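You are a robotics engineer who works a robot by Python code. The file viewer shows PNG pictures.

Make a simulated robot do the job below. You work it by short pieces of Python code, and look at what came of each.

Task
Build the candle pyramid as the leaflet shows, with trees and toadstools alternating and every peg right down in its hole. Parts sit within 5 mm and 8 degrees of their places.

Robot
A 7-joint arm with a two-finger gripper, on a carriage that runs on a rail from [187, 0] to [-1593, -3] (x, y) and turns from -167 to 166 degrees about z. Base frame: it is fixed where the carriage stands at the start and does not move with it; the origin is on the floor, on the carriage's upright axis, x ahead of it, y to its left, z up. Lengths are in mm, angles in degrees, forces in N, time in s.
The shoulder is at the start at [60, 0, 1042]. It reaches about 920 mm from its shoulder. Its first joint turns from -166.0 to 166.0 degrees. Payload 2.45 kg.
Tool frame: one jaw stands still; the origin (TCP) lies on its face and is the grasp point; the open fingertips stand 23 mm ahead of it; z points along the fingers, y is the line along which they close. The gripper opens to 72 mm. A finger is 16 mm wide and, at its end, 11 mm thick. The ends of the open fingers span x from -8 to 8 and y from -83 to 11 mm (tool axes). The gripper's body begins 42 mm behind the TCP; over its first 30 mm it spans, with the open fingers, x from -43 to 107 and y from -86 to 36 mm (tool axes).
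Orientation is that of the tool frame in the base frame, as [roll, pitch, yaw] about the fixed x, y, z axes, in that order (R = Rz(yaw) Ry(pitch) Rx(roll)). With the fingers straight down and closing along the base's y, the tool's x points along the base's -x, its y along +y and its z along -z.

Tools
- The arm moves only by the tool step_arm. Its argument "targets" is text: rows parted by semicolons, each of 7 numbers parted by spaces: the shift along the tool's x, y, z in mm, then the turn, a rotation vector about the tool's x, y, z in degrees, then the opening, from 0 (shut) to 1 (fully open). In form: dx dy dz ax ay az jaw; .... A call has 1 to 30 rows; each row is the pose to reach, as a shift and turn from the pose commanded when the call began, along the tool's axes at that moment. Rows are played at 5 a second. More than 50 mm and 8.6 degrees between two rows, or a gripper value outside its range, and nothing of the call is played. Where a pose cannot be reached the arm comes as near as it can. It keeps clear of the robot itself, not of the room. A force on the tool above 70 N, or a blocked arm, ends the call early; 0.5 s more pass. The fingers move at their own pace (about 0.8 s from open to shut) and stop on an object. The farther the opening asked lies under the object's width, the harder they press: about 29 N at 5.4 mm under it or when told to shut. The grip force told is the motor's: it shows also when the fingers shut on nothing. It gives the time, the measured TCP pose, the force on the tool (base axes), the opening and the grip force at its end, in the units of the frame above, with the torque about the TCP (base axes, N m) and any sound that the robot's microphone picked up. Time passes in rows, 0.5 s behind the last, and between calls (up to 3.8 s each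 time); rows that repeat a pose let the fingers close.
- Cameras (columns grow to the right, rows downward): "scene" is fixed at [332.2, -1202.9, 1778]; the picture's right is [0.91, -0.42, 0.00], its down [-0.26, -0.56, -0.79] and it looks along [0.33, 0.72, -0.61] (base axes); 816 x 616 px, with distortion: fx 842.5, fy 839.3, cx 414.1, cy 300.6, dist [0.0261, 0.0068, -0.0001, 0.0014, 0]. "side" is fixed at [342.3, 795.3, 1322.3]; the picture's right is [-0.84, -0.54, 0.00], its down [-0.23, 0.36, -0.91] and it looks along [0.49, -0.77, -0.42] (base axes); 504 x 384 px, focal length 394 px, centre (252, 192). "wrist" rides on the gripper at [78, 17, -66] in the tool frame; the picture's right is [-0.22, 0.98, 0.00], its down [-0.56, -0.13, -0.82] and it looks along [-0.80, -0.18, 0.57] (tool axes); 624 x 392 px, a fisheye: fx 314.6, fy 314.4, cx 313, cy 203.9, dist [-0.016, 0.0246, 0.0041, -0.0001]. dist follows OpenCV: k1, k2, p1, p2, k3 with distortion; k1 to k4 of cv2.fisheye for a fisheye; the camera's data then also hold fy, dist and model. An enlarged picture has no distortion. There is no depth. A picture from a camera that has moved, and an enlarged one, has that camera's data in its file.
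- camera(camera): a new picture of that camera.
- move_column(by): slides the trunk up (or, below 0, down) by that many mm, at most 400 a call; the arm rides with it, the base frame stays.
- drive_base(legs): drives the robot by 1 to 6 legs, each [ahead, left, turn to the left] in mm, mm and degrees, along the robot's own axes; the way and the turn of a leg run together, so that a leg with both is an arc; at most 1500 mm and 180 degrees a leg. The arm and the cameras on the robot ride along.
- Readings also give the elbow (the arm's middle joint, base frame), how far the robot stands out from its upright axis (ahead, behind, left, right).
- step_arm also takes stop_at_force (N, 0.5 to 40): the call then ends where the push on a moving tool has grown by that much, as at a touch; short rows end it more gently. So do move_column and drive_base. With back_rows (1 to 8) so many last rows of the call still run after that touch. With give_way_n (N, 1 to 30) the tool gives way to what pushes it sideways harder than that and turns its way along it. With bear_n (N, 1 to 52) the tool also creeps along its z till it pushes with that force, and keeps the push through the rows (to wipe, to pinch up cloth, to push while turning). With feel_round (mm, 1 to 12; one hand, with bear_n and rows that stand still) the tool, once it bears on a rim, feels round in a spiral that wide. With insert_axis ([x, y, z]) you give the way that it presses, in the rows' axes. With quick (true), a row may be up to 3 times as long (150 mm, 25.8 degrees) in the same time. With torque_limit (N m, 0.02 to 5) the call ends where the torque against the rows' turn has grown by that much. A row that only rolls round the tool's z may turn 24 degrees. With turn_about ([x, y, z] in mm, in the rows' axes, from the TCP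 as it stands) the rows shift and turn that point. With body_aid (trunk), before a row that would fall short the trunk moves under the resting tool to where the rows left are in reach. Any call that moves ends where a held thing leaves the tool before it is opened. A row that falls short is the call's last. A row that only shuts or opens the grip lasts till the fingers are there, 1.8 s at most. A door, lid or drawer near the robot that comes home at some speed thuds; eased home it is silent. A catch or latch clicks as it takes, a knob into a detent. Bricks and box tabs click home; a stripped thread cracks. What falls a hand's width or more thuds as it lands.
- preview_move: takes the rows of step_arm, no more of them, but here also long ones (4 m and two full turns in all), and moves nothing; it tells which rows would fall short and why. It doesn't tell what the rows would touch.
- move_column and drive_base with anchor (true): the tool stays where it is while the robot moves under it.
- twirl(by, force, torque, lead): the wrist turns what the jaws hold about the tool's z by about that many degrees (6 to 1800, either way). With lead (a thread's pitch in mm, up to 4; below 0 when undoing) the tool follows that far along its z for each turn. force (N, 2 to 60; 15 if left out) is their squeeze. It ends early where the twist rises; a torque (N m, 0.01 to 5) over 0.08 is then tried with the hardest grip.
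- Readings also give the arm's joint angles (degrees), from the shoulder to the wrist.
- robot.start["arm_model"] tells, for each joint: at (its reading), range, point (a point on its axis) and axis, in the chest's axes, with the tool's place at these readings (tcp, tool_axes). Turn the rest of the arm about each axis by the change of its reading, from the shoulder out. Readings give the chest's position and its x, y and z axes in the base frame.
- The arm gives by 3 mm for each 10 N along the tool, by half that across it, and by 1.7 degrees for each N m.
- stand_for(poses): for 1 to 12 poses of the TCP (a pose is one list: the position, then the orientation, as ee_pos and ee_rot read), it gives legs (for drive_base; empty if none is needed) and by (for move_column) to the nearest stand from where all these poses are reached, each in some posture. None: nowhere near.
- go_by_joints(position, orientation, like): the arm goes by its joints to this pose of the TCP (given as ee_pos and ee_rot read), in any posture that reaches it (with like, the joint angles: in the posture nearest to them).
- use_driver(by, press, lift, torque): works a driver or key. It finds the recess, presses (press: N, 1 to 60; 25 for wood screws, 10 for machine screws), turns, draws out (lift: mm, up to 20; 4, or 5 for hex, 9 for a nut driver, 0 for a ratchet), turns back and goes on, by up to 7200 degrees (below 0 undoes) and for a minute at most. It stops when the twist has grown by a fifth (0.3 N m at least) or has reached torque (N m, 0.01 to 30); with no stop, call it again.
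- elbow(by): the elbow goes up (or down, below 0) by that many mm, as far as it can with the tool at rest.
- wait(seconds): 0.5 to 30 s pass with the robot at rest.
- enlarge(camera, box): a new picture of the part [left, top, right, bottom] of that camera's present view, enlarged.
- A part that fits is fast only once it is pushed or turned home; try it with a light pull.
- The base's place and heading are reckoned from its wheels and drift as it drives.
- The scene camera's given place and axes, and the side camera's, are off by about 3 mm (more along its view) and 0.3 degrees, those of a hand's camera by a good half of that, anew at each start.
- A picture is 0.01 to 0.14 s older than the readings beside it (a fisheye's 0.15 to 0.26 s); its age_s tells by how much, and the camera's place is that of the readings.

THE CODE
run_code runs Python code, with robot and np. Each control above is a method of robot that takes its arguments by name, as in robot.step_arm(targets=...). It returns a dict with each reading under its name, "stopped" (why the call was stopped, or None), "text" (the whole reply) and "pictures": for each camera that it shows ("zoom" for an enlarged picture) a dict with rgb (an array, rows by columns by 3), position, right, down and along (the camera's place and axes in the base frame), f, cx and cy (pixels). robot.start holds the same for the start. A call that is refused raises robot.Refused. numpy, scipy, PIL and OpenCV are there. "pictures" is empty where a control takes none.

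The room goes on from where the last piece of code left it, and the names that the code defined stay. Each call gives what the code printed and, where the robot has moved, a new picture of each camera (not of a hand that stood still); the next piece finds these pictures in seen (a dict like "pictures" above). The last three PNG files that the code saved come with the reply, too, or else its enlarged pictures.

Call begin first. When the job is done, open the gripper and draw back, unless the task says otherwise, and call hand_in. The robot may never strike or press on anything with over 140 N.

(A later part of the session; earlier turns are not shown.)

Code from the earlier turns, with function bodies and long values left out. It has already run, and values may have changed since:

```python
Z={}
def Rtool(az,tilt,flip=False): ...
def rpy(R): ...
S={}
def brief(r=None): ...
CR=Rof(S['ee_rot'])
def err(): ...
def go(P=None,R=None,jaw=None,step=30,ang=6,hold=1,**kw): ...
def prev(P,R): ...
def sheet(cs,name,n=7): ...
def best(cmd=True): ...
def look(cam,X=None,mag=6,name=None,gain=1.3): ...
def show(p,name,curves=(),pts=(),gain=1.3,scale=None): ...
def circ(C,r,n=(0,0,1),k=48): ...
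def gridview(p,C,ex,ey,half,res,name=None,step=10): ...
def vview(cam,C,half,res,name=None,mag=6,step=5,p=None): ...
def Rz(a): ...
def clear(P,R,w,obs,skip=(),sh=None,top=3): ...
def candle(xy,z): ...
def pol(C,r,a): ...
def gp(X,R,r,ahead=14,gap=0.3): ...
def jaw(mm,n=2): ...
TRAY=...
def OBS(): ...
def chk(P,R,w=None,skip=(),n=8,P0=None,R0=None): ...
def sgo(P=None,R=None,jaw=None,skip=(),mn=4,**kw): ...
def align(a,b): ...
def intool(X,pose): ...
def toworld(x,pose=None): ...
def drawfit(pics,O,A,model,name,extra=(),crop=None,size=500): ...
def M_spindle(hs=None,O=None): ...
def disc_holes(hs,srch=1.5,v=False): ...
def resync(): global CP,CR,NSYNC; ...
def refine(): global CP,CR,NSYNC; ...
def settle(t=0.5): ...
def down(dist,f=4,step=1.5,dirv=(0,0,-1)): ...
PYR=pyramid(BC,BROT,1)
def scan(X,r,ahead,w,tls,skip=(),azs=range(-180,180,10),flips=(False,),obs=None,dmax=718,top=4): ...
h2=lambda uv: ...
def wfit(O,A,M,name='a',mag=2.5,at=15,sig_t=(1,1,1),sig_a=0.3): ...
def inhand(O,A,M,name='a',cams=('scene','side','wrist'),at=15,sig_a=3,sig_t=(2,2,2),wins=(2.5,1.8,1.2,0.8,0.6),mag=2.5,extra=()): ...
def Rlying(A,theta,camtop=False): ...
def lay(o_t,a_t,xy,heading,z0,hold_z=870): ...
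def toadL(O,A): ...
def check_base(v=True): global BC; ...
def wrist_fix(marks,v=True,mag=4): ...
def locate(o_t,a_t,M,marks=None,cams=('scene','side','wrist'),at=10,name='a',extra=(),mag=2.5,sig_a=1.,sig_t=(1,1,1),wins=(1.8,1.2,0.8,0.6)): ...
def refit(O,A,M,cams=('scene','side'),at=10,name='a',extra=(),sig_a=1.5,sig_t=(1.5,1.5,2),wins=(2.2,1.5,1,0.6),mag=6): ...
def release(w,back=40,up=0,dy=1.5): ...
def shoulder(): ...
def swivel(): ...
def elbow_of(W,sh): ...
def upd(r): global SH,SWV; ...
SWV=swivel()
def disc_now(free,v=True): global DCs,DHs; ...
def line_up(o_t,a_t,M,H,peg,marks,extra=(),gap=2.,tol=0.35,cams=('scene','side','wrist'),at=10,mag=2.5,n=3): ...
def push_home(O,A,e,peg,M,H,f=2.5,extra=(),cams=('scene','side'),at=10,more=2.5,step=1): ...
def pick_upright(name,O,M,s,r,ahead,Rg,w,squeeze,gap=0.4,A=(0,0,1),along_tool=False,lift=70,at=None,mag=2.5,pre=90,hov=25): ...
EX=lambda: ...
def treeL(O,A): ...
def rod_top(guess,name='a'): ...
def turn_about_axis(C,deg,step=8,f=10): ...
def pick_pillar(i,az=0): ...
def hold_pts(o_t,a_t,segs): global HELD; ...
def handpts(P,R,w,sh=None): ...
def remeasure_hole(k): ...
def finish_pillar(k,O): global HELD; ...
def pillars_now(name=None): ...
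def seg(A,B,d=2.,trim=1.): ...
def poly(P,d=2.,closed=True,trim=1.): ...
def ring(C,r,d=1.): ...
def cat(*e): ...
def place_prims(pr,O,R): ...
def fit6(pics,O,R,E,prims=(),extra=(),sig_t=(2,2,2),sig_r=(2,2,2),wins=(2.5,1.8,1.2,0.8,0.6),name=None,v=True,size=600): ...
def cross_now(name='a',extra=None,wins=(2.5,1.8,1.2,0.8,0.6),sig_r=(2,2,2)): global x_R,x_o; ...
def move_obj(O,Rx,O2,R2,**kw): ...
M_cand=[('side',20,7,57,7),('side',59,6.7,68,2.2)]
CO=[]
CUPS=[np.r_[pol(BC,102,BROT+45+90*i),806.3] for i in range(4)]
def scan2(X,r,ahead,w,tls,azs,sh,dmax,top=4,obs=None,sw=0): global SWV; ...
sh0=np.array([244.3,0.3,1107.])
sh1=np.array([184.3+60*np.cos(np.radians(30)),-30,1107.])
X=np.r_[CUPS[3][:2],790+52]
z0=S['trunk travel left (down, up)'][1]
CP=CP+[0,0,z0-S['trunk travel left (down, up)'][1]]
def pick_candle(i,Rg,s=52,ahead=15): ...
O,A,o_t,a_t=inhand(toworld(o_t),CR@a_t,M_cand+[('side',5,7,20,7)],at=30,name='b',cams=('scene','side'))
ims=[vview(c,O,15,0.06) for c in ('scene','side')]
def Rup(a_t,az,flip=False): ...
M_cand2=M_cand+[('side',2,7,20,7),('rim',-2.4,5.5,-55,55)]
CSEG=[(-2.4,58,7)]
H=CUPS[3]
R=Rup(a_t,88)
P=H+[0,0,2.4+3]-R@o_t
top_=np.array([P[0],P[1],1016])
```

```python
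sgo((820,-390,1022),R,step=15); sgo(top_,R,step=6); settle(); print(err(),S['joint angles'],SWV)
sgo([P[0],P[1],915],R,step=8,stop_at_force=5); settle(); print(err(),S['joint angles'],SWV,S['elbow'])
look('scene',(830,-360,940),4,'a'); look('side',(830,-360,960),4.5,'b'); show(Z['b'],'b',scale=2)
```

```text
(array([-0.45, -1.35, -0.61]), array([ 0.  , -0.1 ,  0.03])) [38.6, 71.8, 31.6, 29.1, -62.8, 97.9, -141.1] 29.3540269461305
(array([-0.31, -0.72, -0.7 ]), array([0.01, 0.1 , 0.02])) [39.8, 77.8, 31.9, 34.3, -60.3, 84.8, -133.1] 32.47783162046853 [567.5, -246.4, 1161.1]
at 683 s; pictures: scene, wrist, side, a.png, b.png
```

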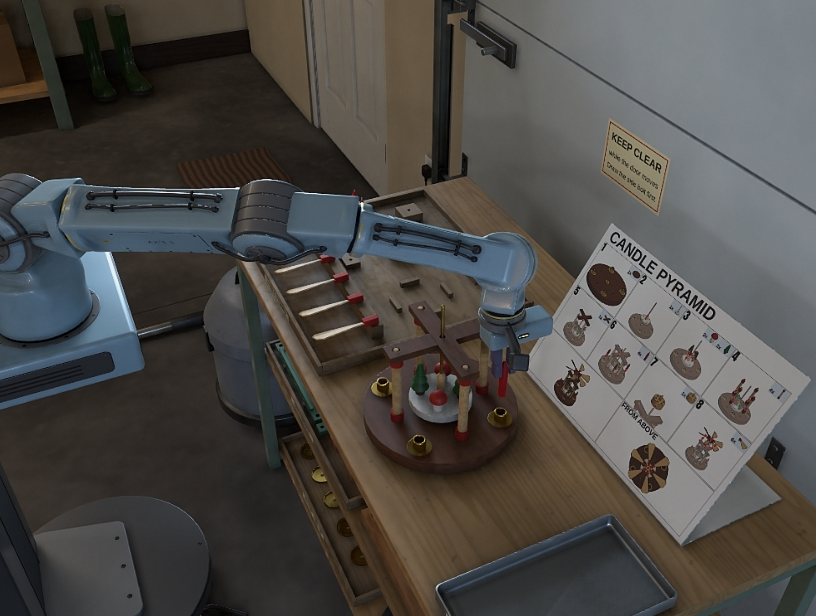

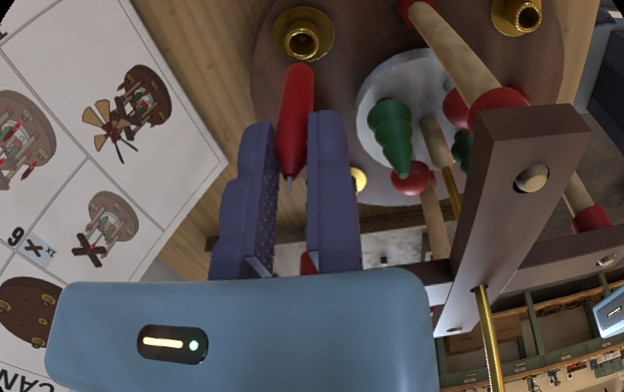

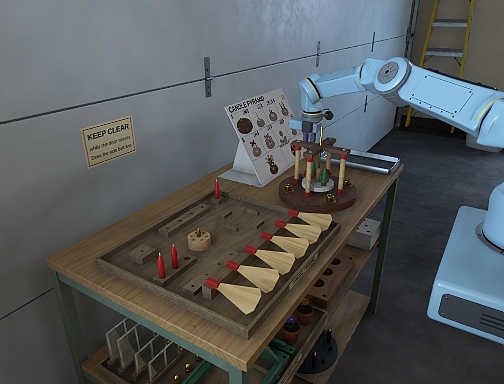

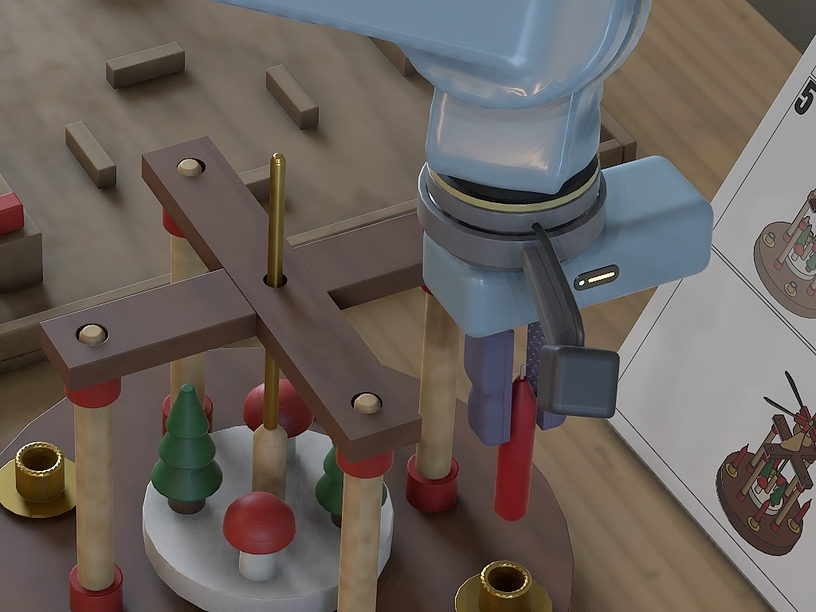

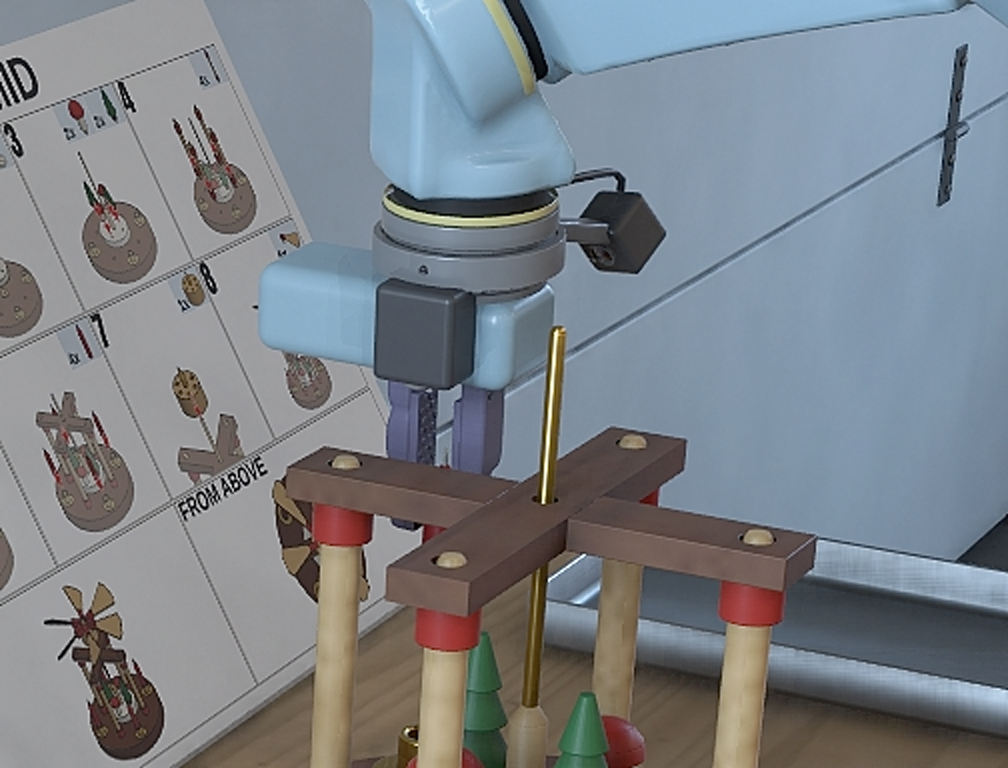

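```python
EX=lambda:PYR['spindle']+[o for k,v_ in PYR.items() if k.startswith(('fig','pil','cross','cand')) for o in v_]
sgo(P+[0,0,1],R,step=6,mn=2,stop_at_force=4); settle()
O,A,pics=locate(o_t,a_t,M_cand2,None,cams=('scene','side'),extra=EX(),at=20); print(O-2.4*A-H)
p=look('wrist',H,4); show(p,'b',[circ(H,7.4),circ(H,10.2),circ(O-2.4*A,5.5),circ(O+0.8*A,7)],scale=1.5)
p=look('scene',H,6); gridview(p,H,(1,0,0),(0,-1,0),16,0.04,'c',2)
```

```text
fit O [ 864.2  -392.06  812.82] tilt [-0.41  0.09] d [-0.36 -0.3   0.47] sd [0.16 0.24 0.33 0.69 0.4 ] n [52, 20] med 0.06
[-0.77 -0.33  4.12]
at 685 s; pictures: scene, wrist, side, a.png, b.png, c.png
```

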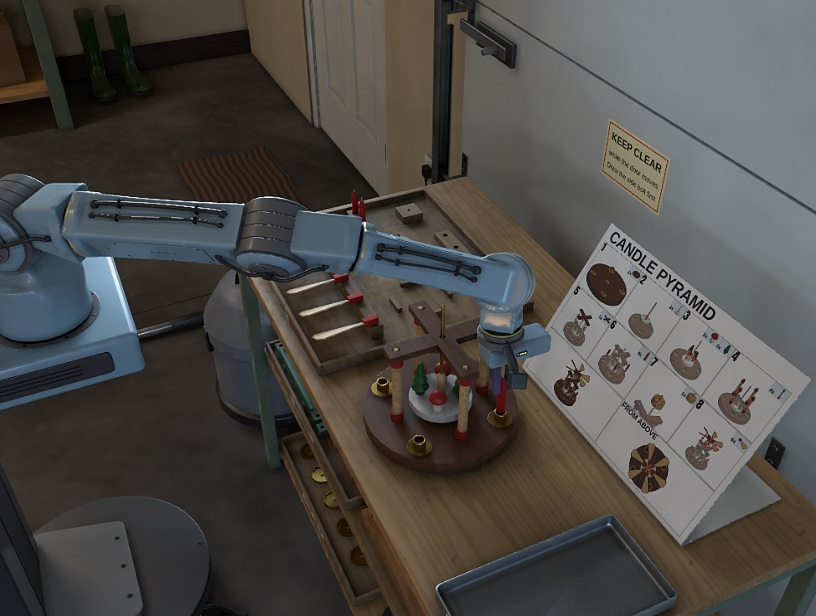

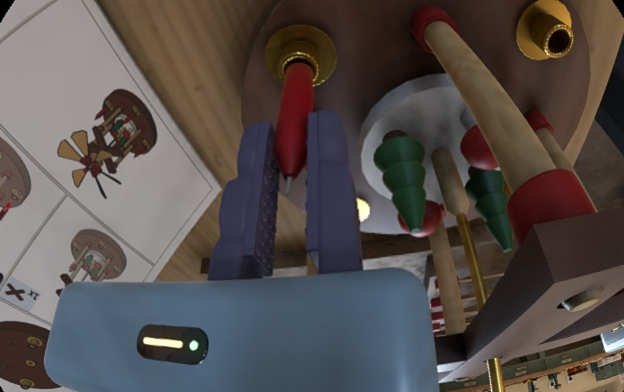

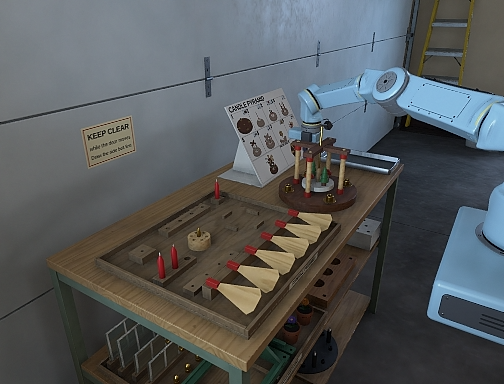

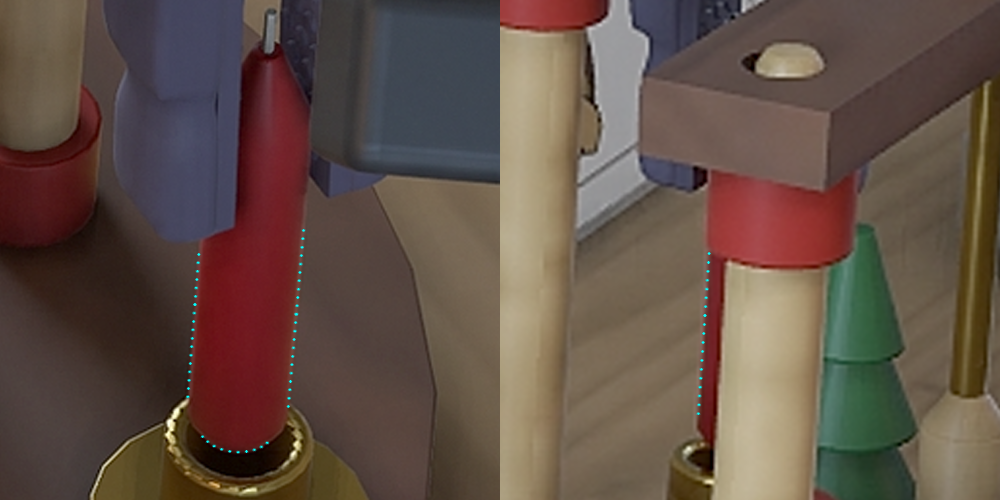

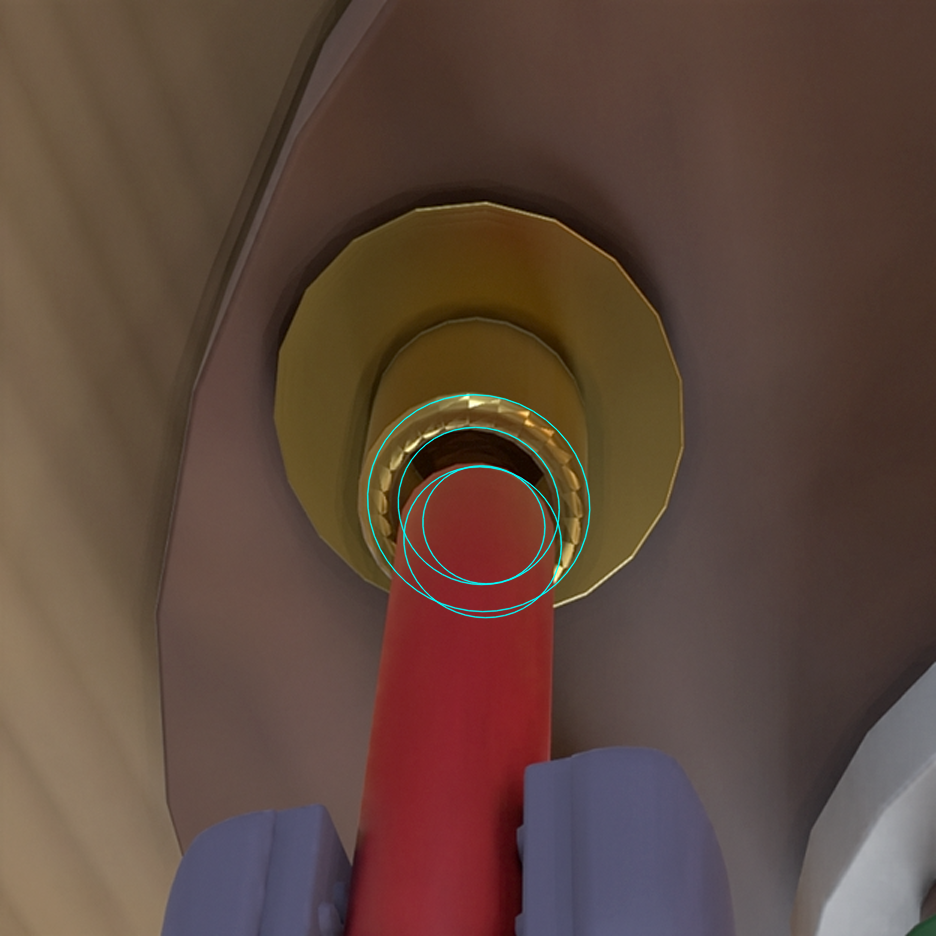

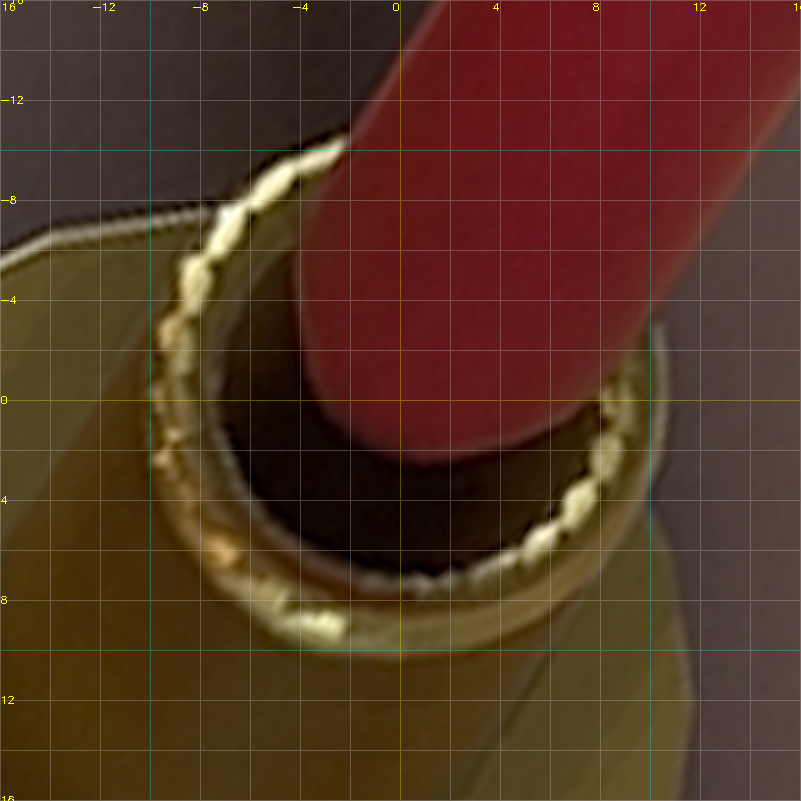

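```python
H=CUPS[3]+[0.3,0.3,0]
go(CP+[1.05,0.6,-2]); settle(); O,A,pics=locate(o_t,a_t,M_cand2,None,cams=('scene','side'),extra=EX(),at=20); e=O-2.4*A-H; print(e)
Pb=best(False)[0]; r=down(22,4,step=1); Oe=O+best(False)[0]-Pb; print('foot z',Oe[2]-2.4); brief()
p=look('scene',H+[0,0,25],6); show(p,'b',pts=[Oe+77*A])
```

```text
fit O [ 864.58 -391.16  810.91] tilt [-0.42  0.14] d [-0.21  0.12  0.21] sd [0.15 0.22 0.3  0.64 0.38] n [53, 22] med 0.05
[-0.69  0.26  2.21]
  >> stopped in row 21: the force on the tool changed by as much as was asked; the commanded pose now lies on the row's line, as far along as the tool got
went 16.56 F [0.1, 0.2, -0.3] stop stopped in row 21: the force on the tool changed by as much as was asked; the commanded pose now lies on the row's line, as far along as the tool got
foot z 791.9368176930633
t 691.0 pos [ 860.1 -389.5  861.3] rot [-179.7   -3.2  -92. ] F [ 0.1  0.2 -0.3] M [-0.05 -0.01 -0.04] w 12.7 g 16.8 stop stopped in row 21: the force on the tool changed by as much as was asked; the commanded pose now lies on the row's line, as far along as the tool got
at 691 s; pictures: scene, wrist, side, a.png, b.png
```

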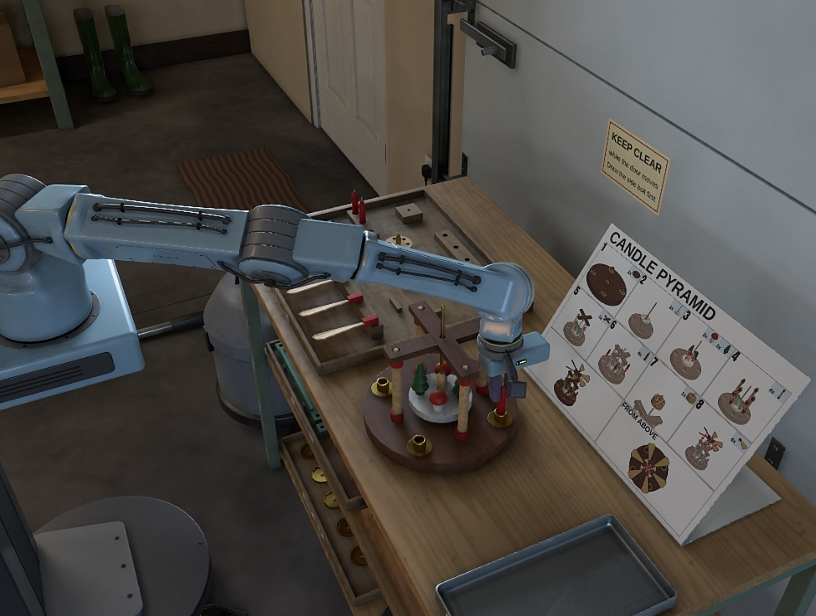

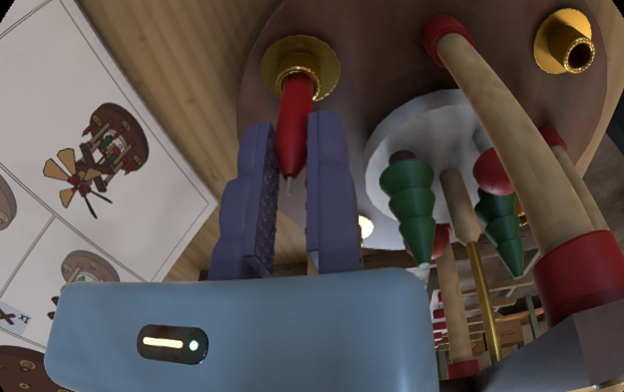

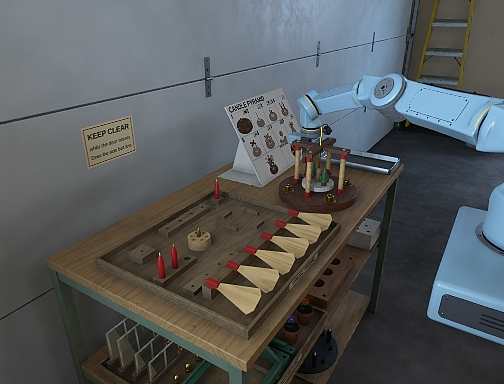

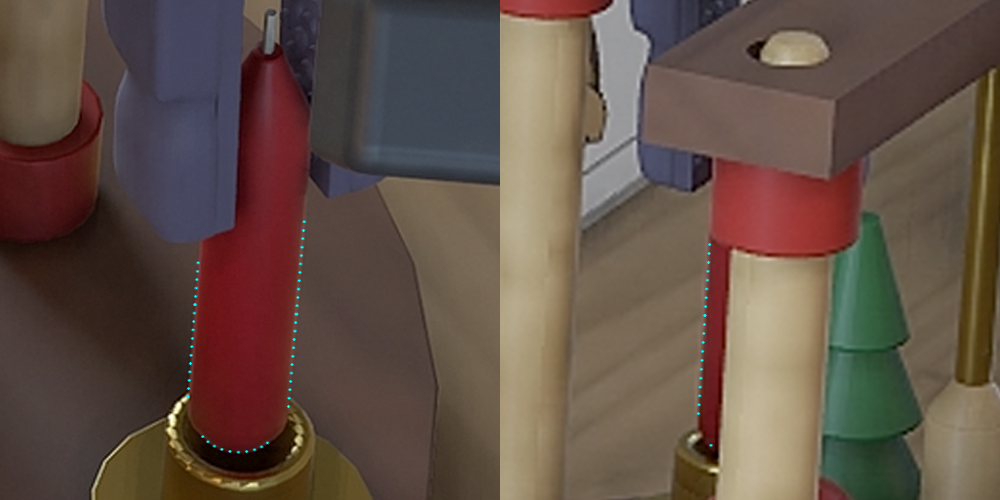

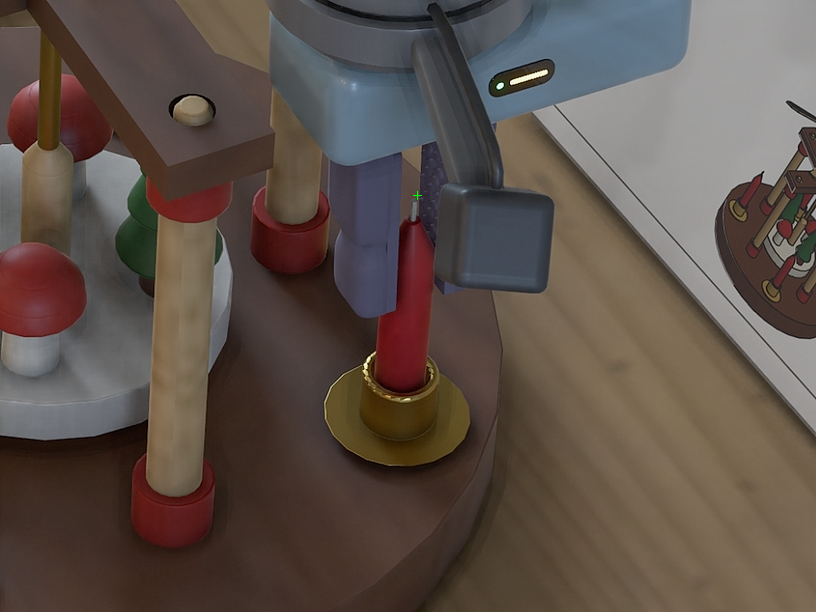

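```python
r=down(3,5,step=0.6)
HELD=None; jaw(21,3); go(CP+1.5*CR[:,1]); settle()
sgo([CP[0],CP[1],965],step=8,stop_at_force=6); PYR['cand3']=candle(H,792.4)
sgo([820,-390,1010],step=10); sgo((700,-385,1025),step=20); sgo((660,-200,1060),Rtool(30,0)); sgo((780,80,1040),Rtool(0,15)); settle()
def wick(i):
    O,A=refit(np.r_[CUPS[i][:2],792.4],[0,0,1],M_cand+[('side',71,0.7,76,0.7)],at=45,extra=[o for k,v_ in PYR.items() if k.startswith(('fig','pil','cross','spin')) for o in v_],name='a'); print('  foot z',O[2]-2.4,O[:2]-CUPS[i][:2]); return O,A
wick(3); vview('scene',np.r_[H[:2],860],15,0.05,'b'); print(S['joint angles'],SWV)
```

```text
>> stopped in row 5: the force on the tool changed by as much as was asked; the commanded pose now lies on the row's line, as far along as the tool got
went 0.01 F [0.4, 0.5, 0.0] stop stopped in row 5: the force on the tool changed by as much as was asked; the commanded pose now lies on the row's line, as far along as the tool got
fit O [ 865.02 -391.31  793.36] tilt [0.08 0.22] d [0.03 0.42 0.96] sd [0.29 0.44 0.52 0.72 0.3 ] n [66, 20] med 0.08
  foot z 790.9583538703997 [0.03 0.42]
[6.9, 33.7, 22.2, 105.6, -38.9, 35.9, 25.1] 12.813034871186796
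at 710 s; pictures: scene, wrist, side, a.png, b.png
```

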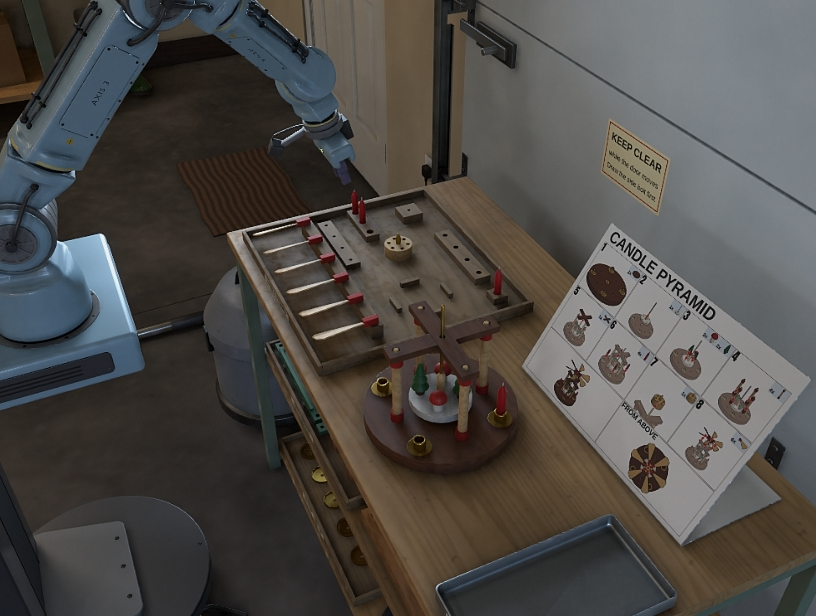

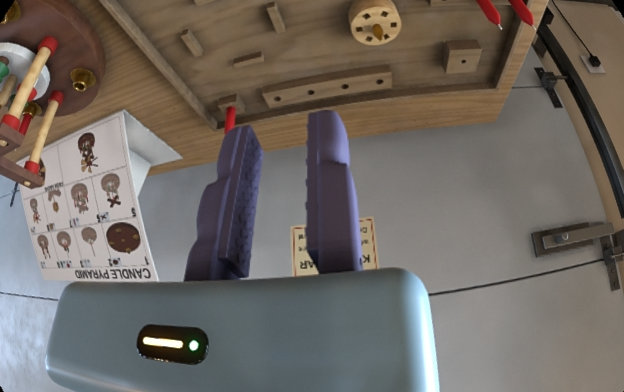

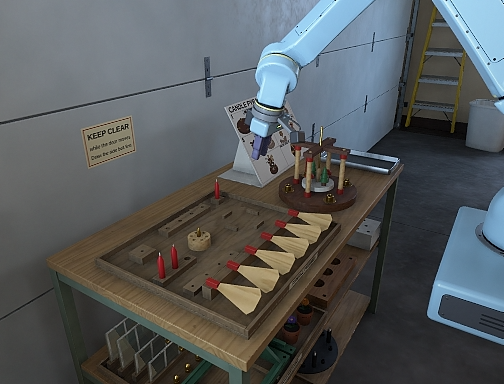

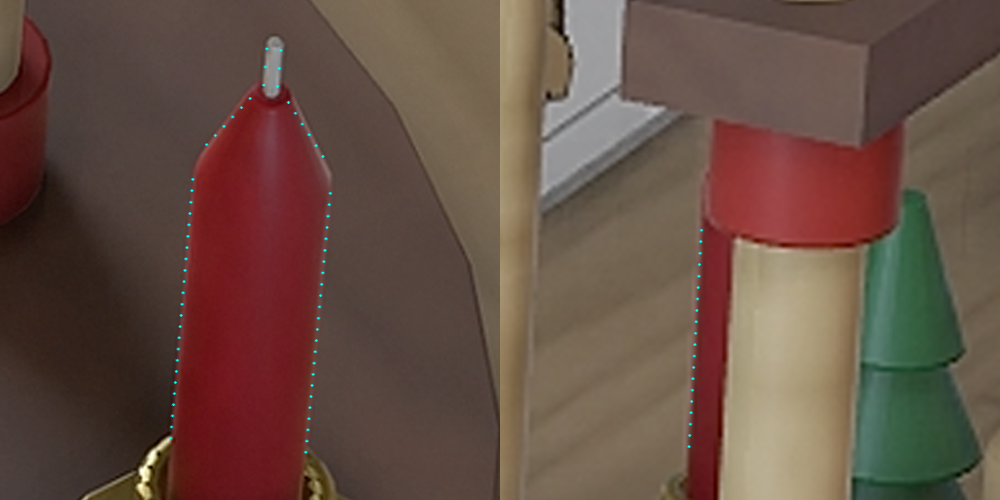

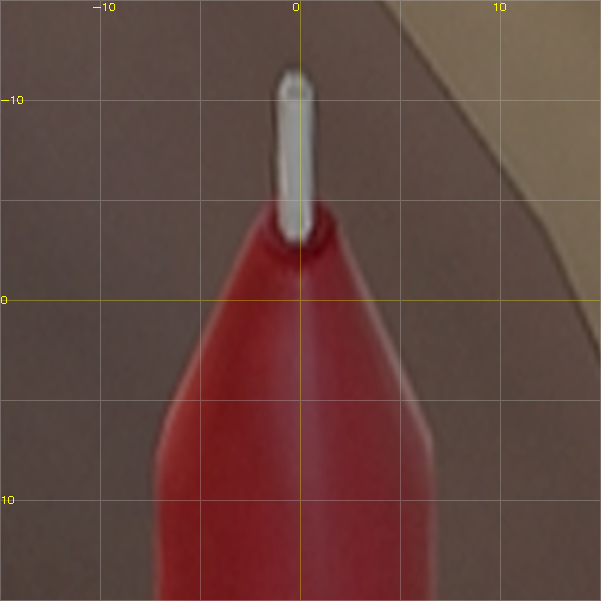

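```python
o_t,a_t=pick_candle(3,Rtool(-5,30),s=48,ahead=13)
sgo(CP+[-100,30,0]); settle()
O,A,o_t,a_t=inhand(toworld(o_t),CR@a_t,M_cand2,at=25,name='b',cams=('scene','side')); print(o_t,a_t); hold_pts(o_t,a_t,CSEG)
H=CUPS[0]; R=Rup(a_t,-118); P=H+[0,0,2.4+4]-R@o_t
print(P,clear(P,R,14,OBS(),top=4),clear(P-[0,0,20],R,22,OBS(),top=6))
out=np.r_[pol([0,0],1,62),0]
sgo((870,-110,930),Rup(a_t,-70),ang=6); sgo(P+35*out+[0,0,25],R,ang=6); settle(); print(S['joint angles'],SWV,S['elbow']); sgo(P+[0,0,10],step=10); sgo(P,step=5,mn=2); settle()
O,A,pics=locate(o_t,a_t,M_cand2,None,cams=('side','wrist'),extra=EX(),at=20); print(O-2.4*A-H)
p=look('wrist',H,4); show(p,'b',[circ(H,7.4),circ(H,10.2),circ(O-2.4*A,5.5),circ(O+0.8*A,7)],scale=1.3)
p=look('side',H,6); show(p,'c',[circ(H,7.4),circ(H,10.2)],scale=2)
```

```text
fit O [1032.36  -88.83  770.86] tilt [0.01 0.01] d [ 0.07 -0.74  0.37] sd [0.78 0.32 0.46 0.23 0.3 ] n [47] med 0.05
  in tool [-0.3  -9.59 12.86] [12.9, 81.1, 20.9, 44.6, -43.0, 32.6, 8.7]
t 719.5 pos [1025.8  -80.8  830.7] rot [-180.   30.  175.] F [0.8 0.  0.3] M [0.04 0.01 0.03] w 12.8 g 19.1 stop None
went 21.55 F [-0.2, 0.7, 0.2] stop None
fit O [932.15 -57.63 857.83] tilt [ 0.23 -0.15] d [-0.36  0.06  0.93] sd [0.15 0.2  0.15 0.52 0.49] n [45, 56] med 0.14
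[23.69 -6.66 54.02] [-0.5  -0.   -0.86]
[ 874.71 -244.72  871.28] (698, [(3.8, 'held', 'cups'), (16.1, 'body', 'cross'), (22.0, 'held', 'base'), (26.3, 'body', 'pil_hA')]) (700, [(-3.3, 'held', 'cups'), (2.0, 'held', 'base'), (20.6, 'fix', 'cups'), (21.3, 'mov', 'cups'), (25.8, 'body', 'cross'), (27.3, 'held', 'table')])
[0.3, 77.1, -32.0, 45.4, -21.1, 82.3, 82.3] -32.812566956834864 [647.4, -21.8, 1162.0]
fit O [ 865.47 -248.12  813.07] tilt [0.03 0.07] d [-0.    0.45 -0.11] sd [0.13 0.18 0.2  0.43 0.29] n [55, 55] med 0.12
[-0.06 -0.64  4.37]
at 736 s; pictures: scene, wrist, side, a.png, b.png, c.png
```

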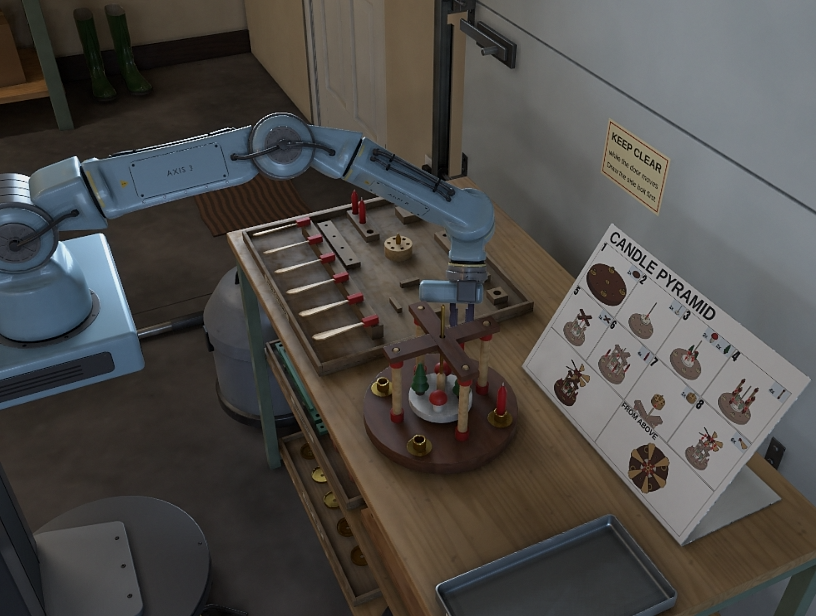

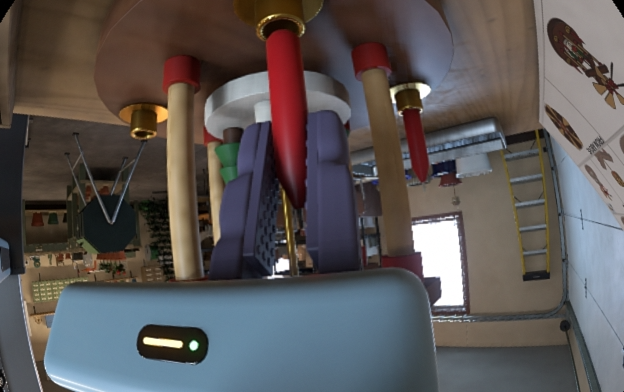

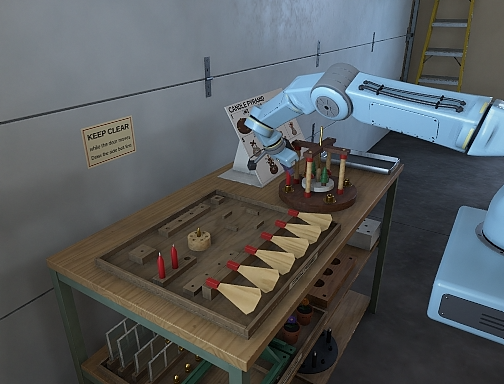

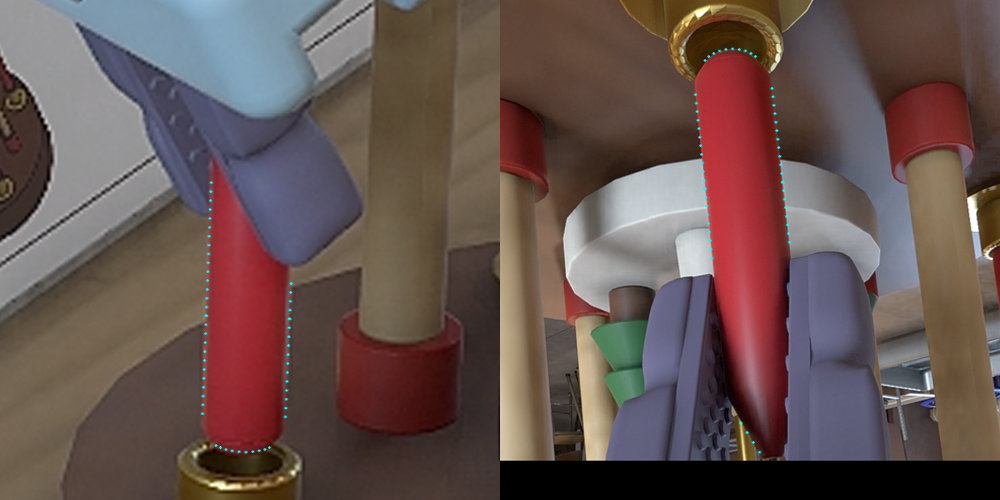

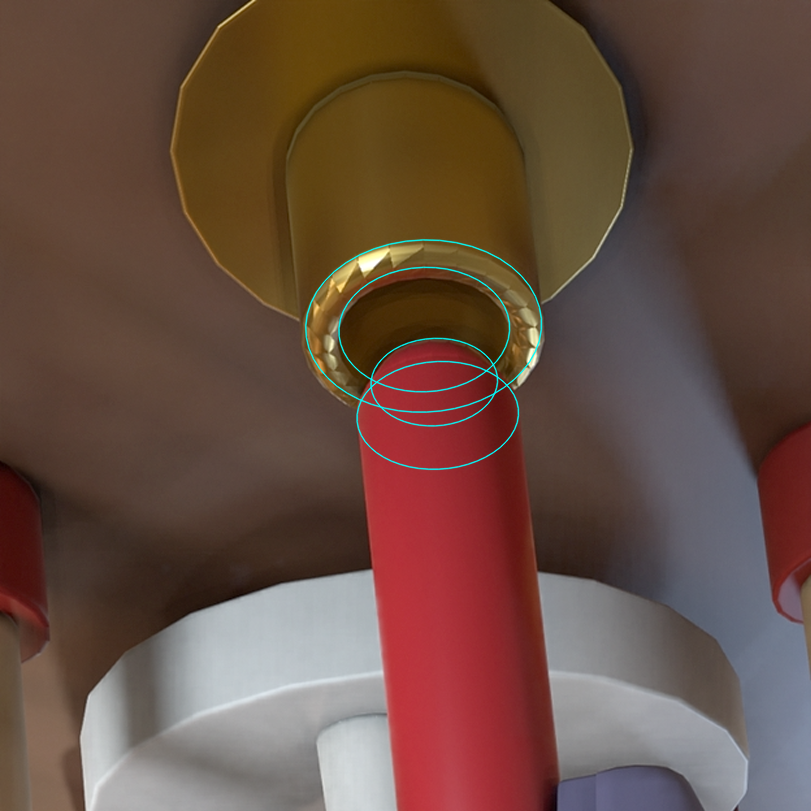

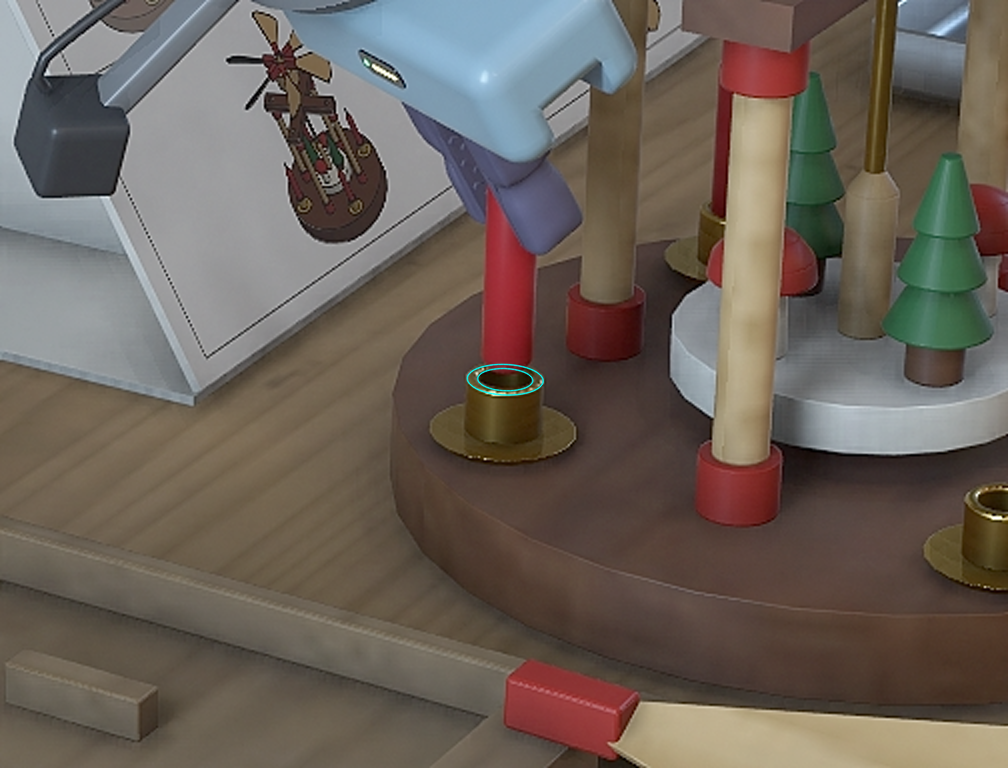

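```python
import inspect
print(CP, rpy(CR), S['ee_pos'] if 'ee_pos' in S else S.keys())
```

```text
[ 874.68 -244.85  871.35] [-179.88   30.23   62.07] [873.9, -246.2, 872.3]
at 736 s; pictures: none, as the robot has not moved
```

```python
go(CP+[0.06,0.6,-2]); settle()
r=down(22,4,step=1)
pose=best(); O=pose[0]+pose[1]@o_t; print('foot',O-2.4*(pose[1]@a_t), CUPS[0])
brief()
```

```text
>> stopped in row 19: the force on the tool changed by as much as was asked; the commanded pose now lies on the row's line, as far along as the tool got
went 15.84 F [0.3, -0.6, 0.8] stop stopped in row 19: the force on the tool changed by as much as was asked; the commanded pose now lies on the row's line, as far along as the tool got
foot [ 865.77 -246.84  792.53] [ 865.53 -247.48  806.3 ]
t 740.9 pos [ 874.9 -243.4  853.3] rot [180.   30.3  62. ] F [ 0.3 -0.6  0.8] M [-0.04  0.02  0.  ] w 12.8 g 19.1 stop stopped in row 19: the force on the tool changed by as much as was asked; the commanded pose now lies on the row's line, as far along as the tool got
at 741 s; pictures: scene, wrist, side
```

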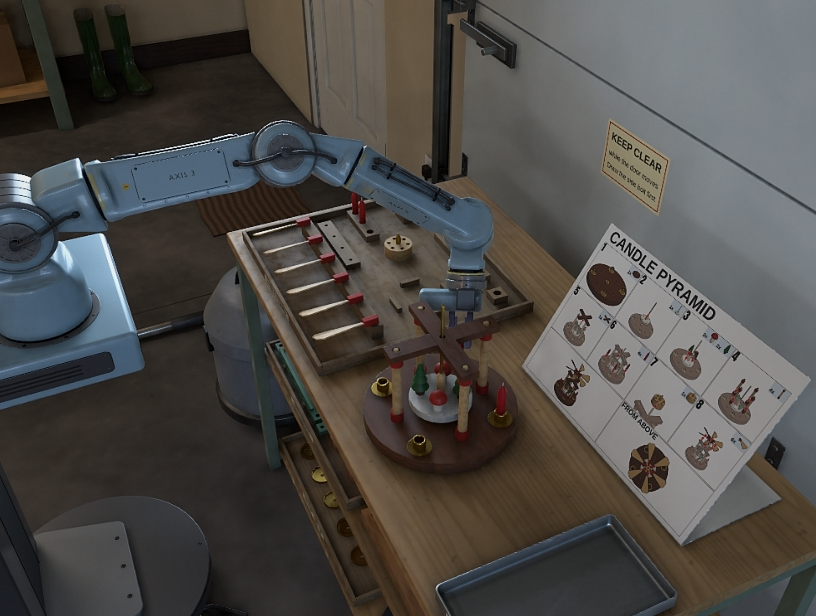

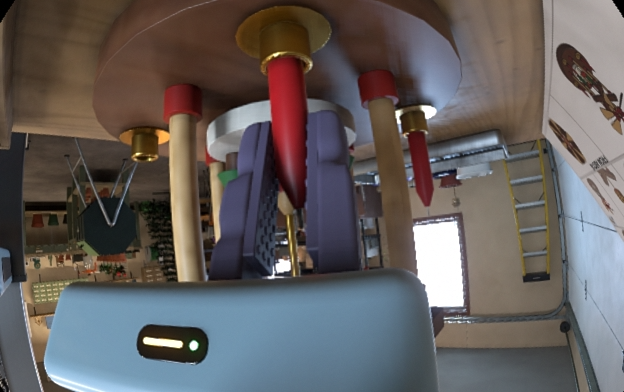

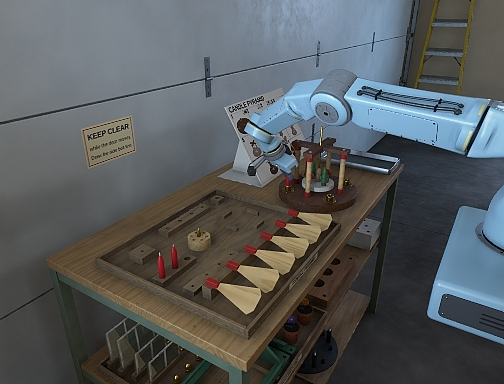

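```python
r=down(4,6,step=0.8)
pose=best(); O=pose[0]+pose[1]@o_t; print('foot',O-2.4*(pose[1]@a_t), CUPS[0])
brief()
```

```text
>> stopped in row 5: the force on the tool changed by as much as was asked; the commanded pose now lies on the row's line, as far along as the tool got
went 0.37 F [0.0, -0.4, 1.2] stop stopped in row 5: the force on the tool changed by as much as was asked; the commanded pose now lies on the row's line, as far along as the tool got
foot [ 865.86 -246.78  792.17] [ 865.53 -247.48  806.3 ]
t 742.4 pos [ 874.9 -243.3  853.3] rot [180.   30.3  62.1] F [ 0.  -0.4  1.2] M [-0.01  0.02  0.03] w 12.8 g 19.2 stop stopped in row 5: the force on the tool changed by as much as was asked; the commanded pose now lies on the row's line, as far along as the tool got
at 742 s; pictures: scene, wrist, side
```

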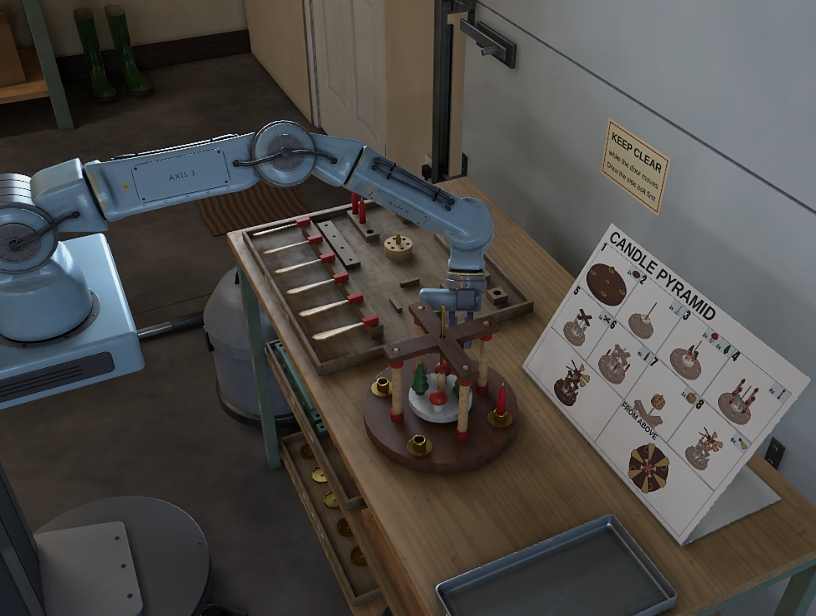

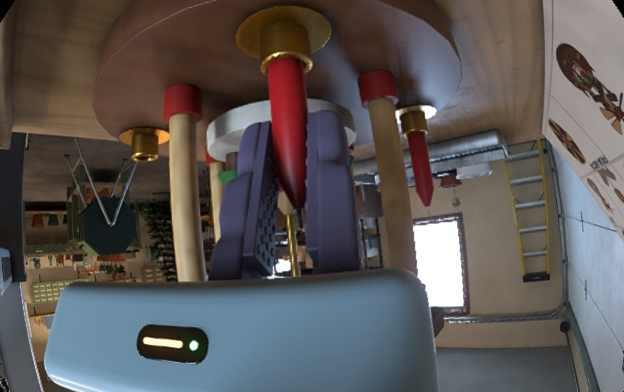

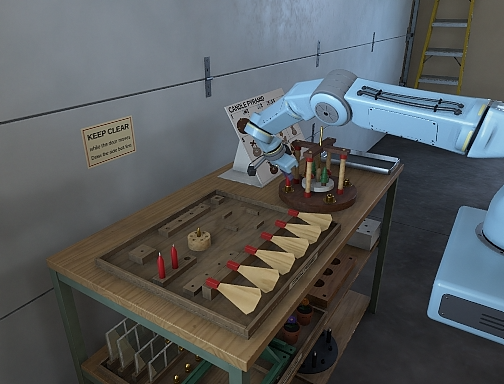

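```python
HELD=None; jaw(21,3); go(CP+1.5*CR[:,1])
PYR['cand0']=candle(CUPS[0],791.5)
sgo(CP-40*CR[:,2]+10*out,skip=('cand0',),mn=1.5,step=8)
sgo(CP+[0,0,30]+25*out,mn=3,step=15); settle()
p=look('wrist',np.r_[CUPS[0][:2],830],2.2,'b')
O,A=wick(0)
```

```text
fit O [ 865.73 -246.8   793.47] tilt [-0.11 -0.01] d [0.2  0.68 1.07] sd [0.38 0.68 0.45 0.8  0.75] n [11, 66] med 0.2
  foot z 791.0741628414198 [0.2  0.68]
at 748 s; pictures: scene, wrist, side, b.png, a.png
```

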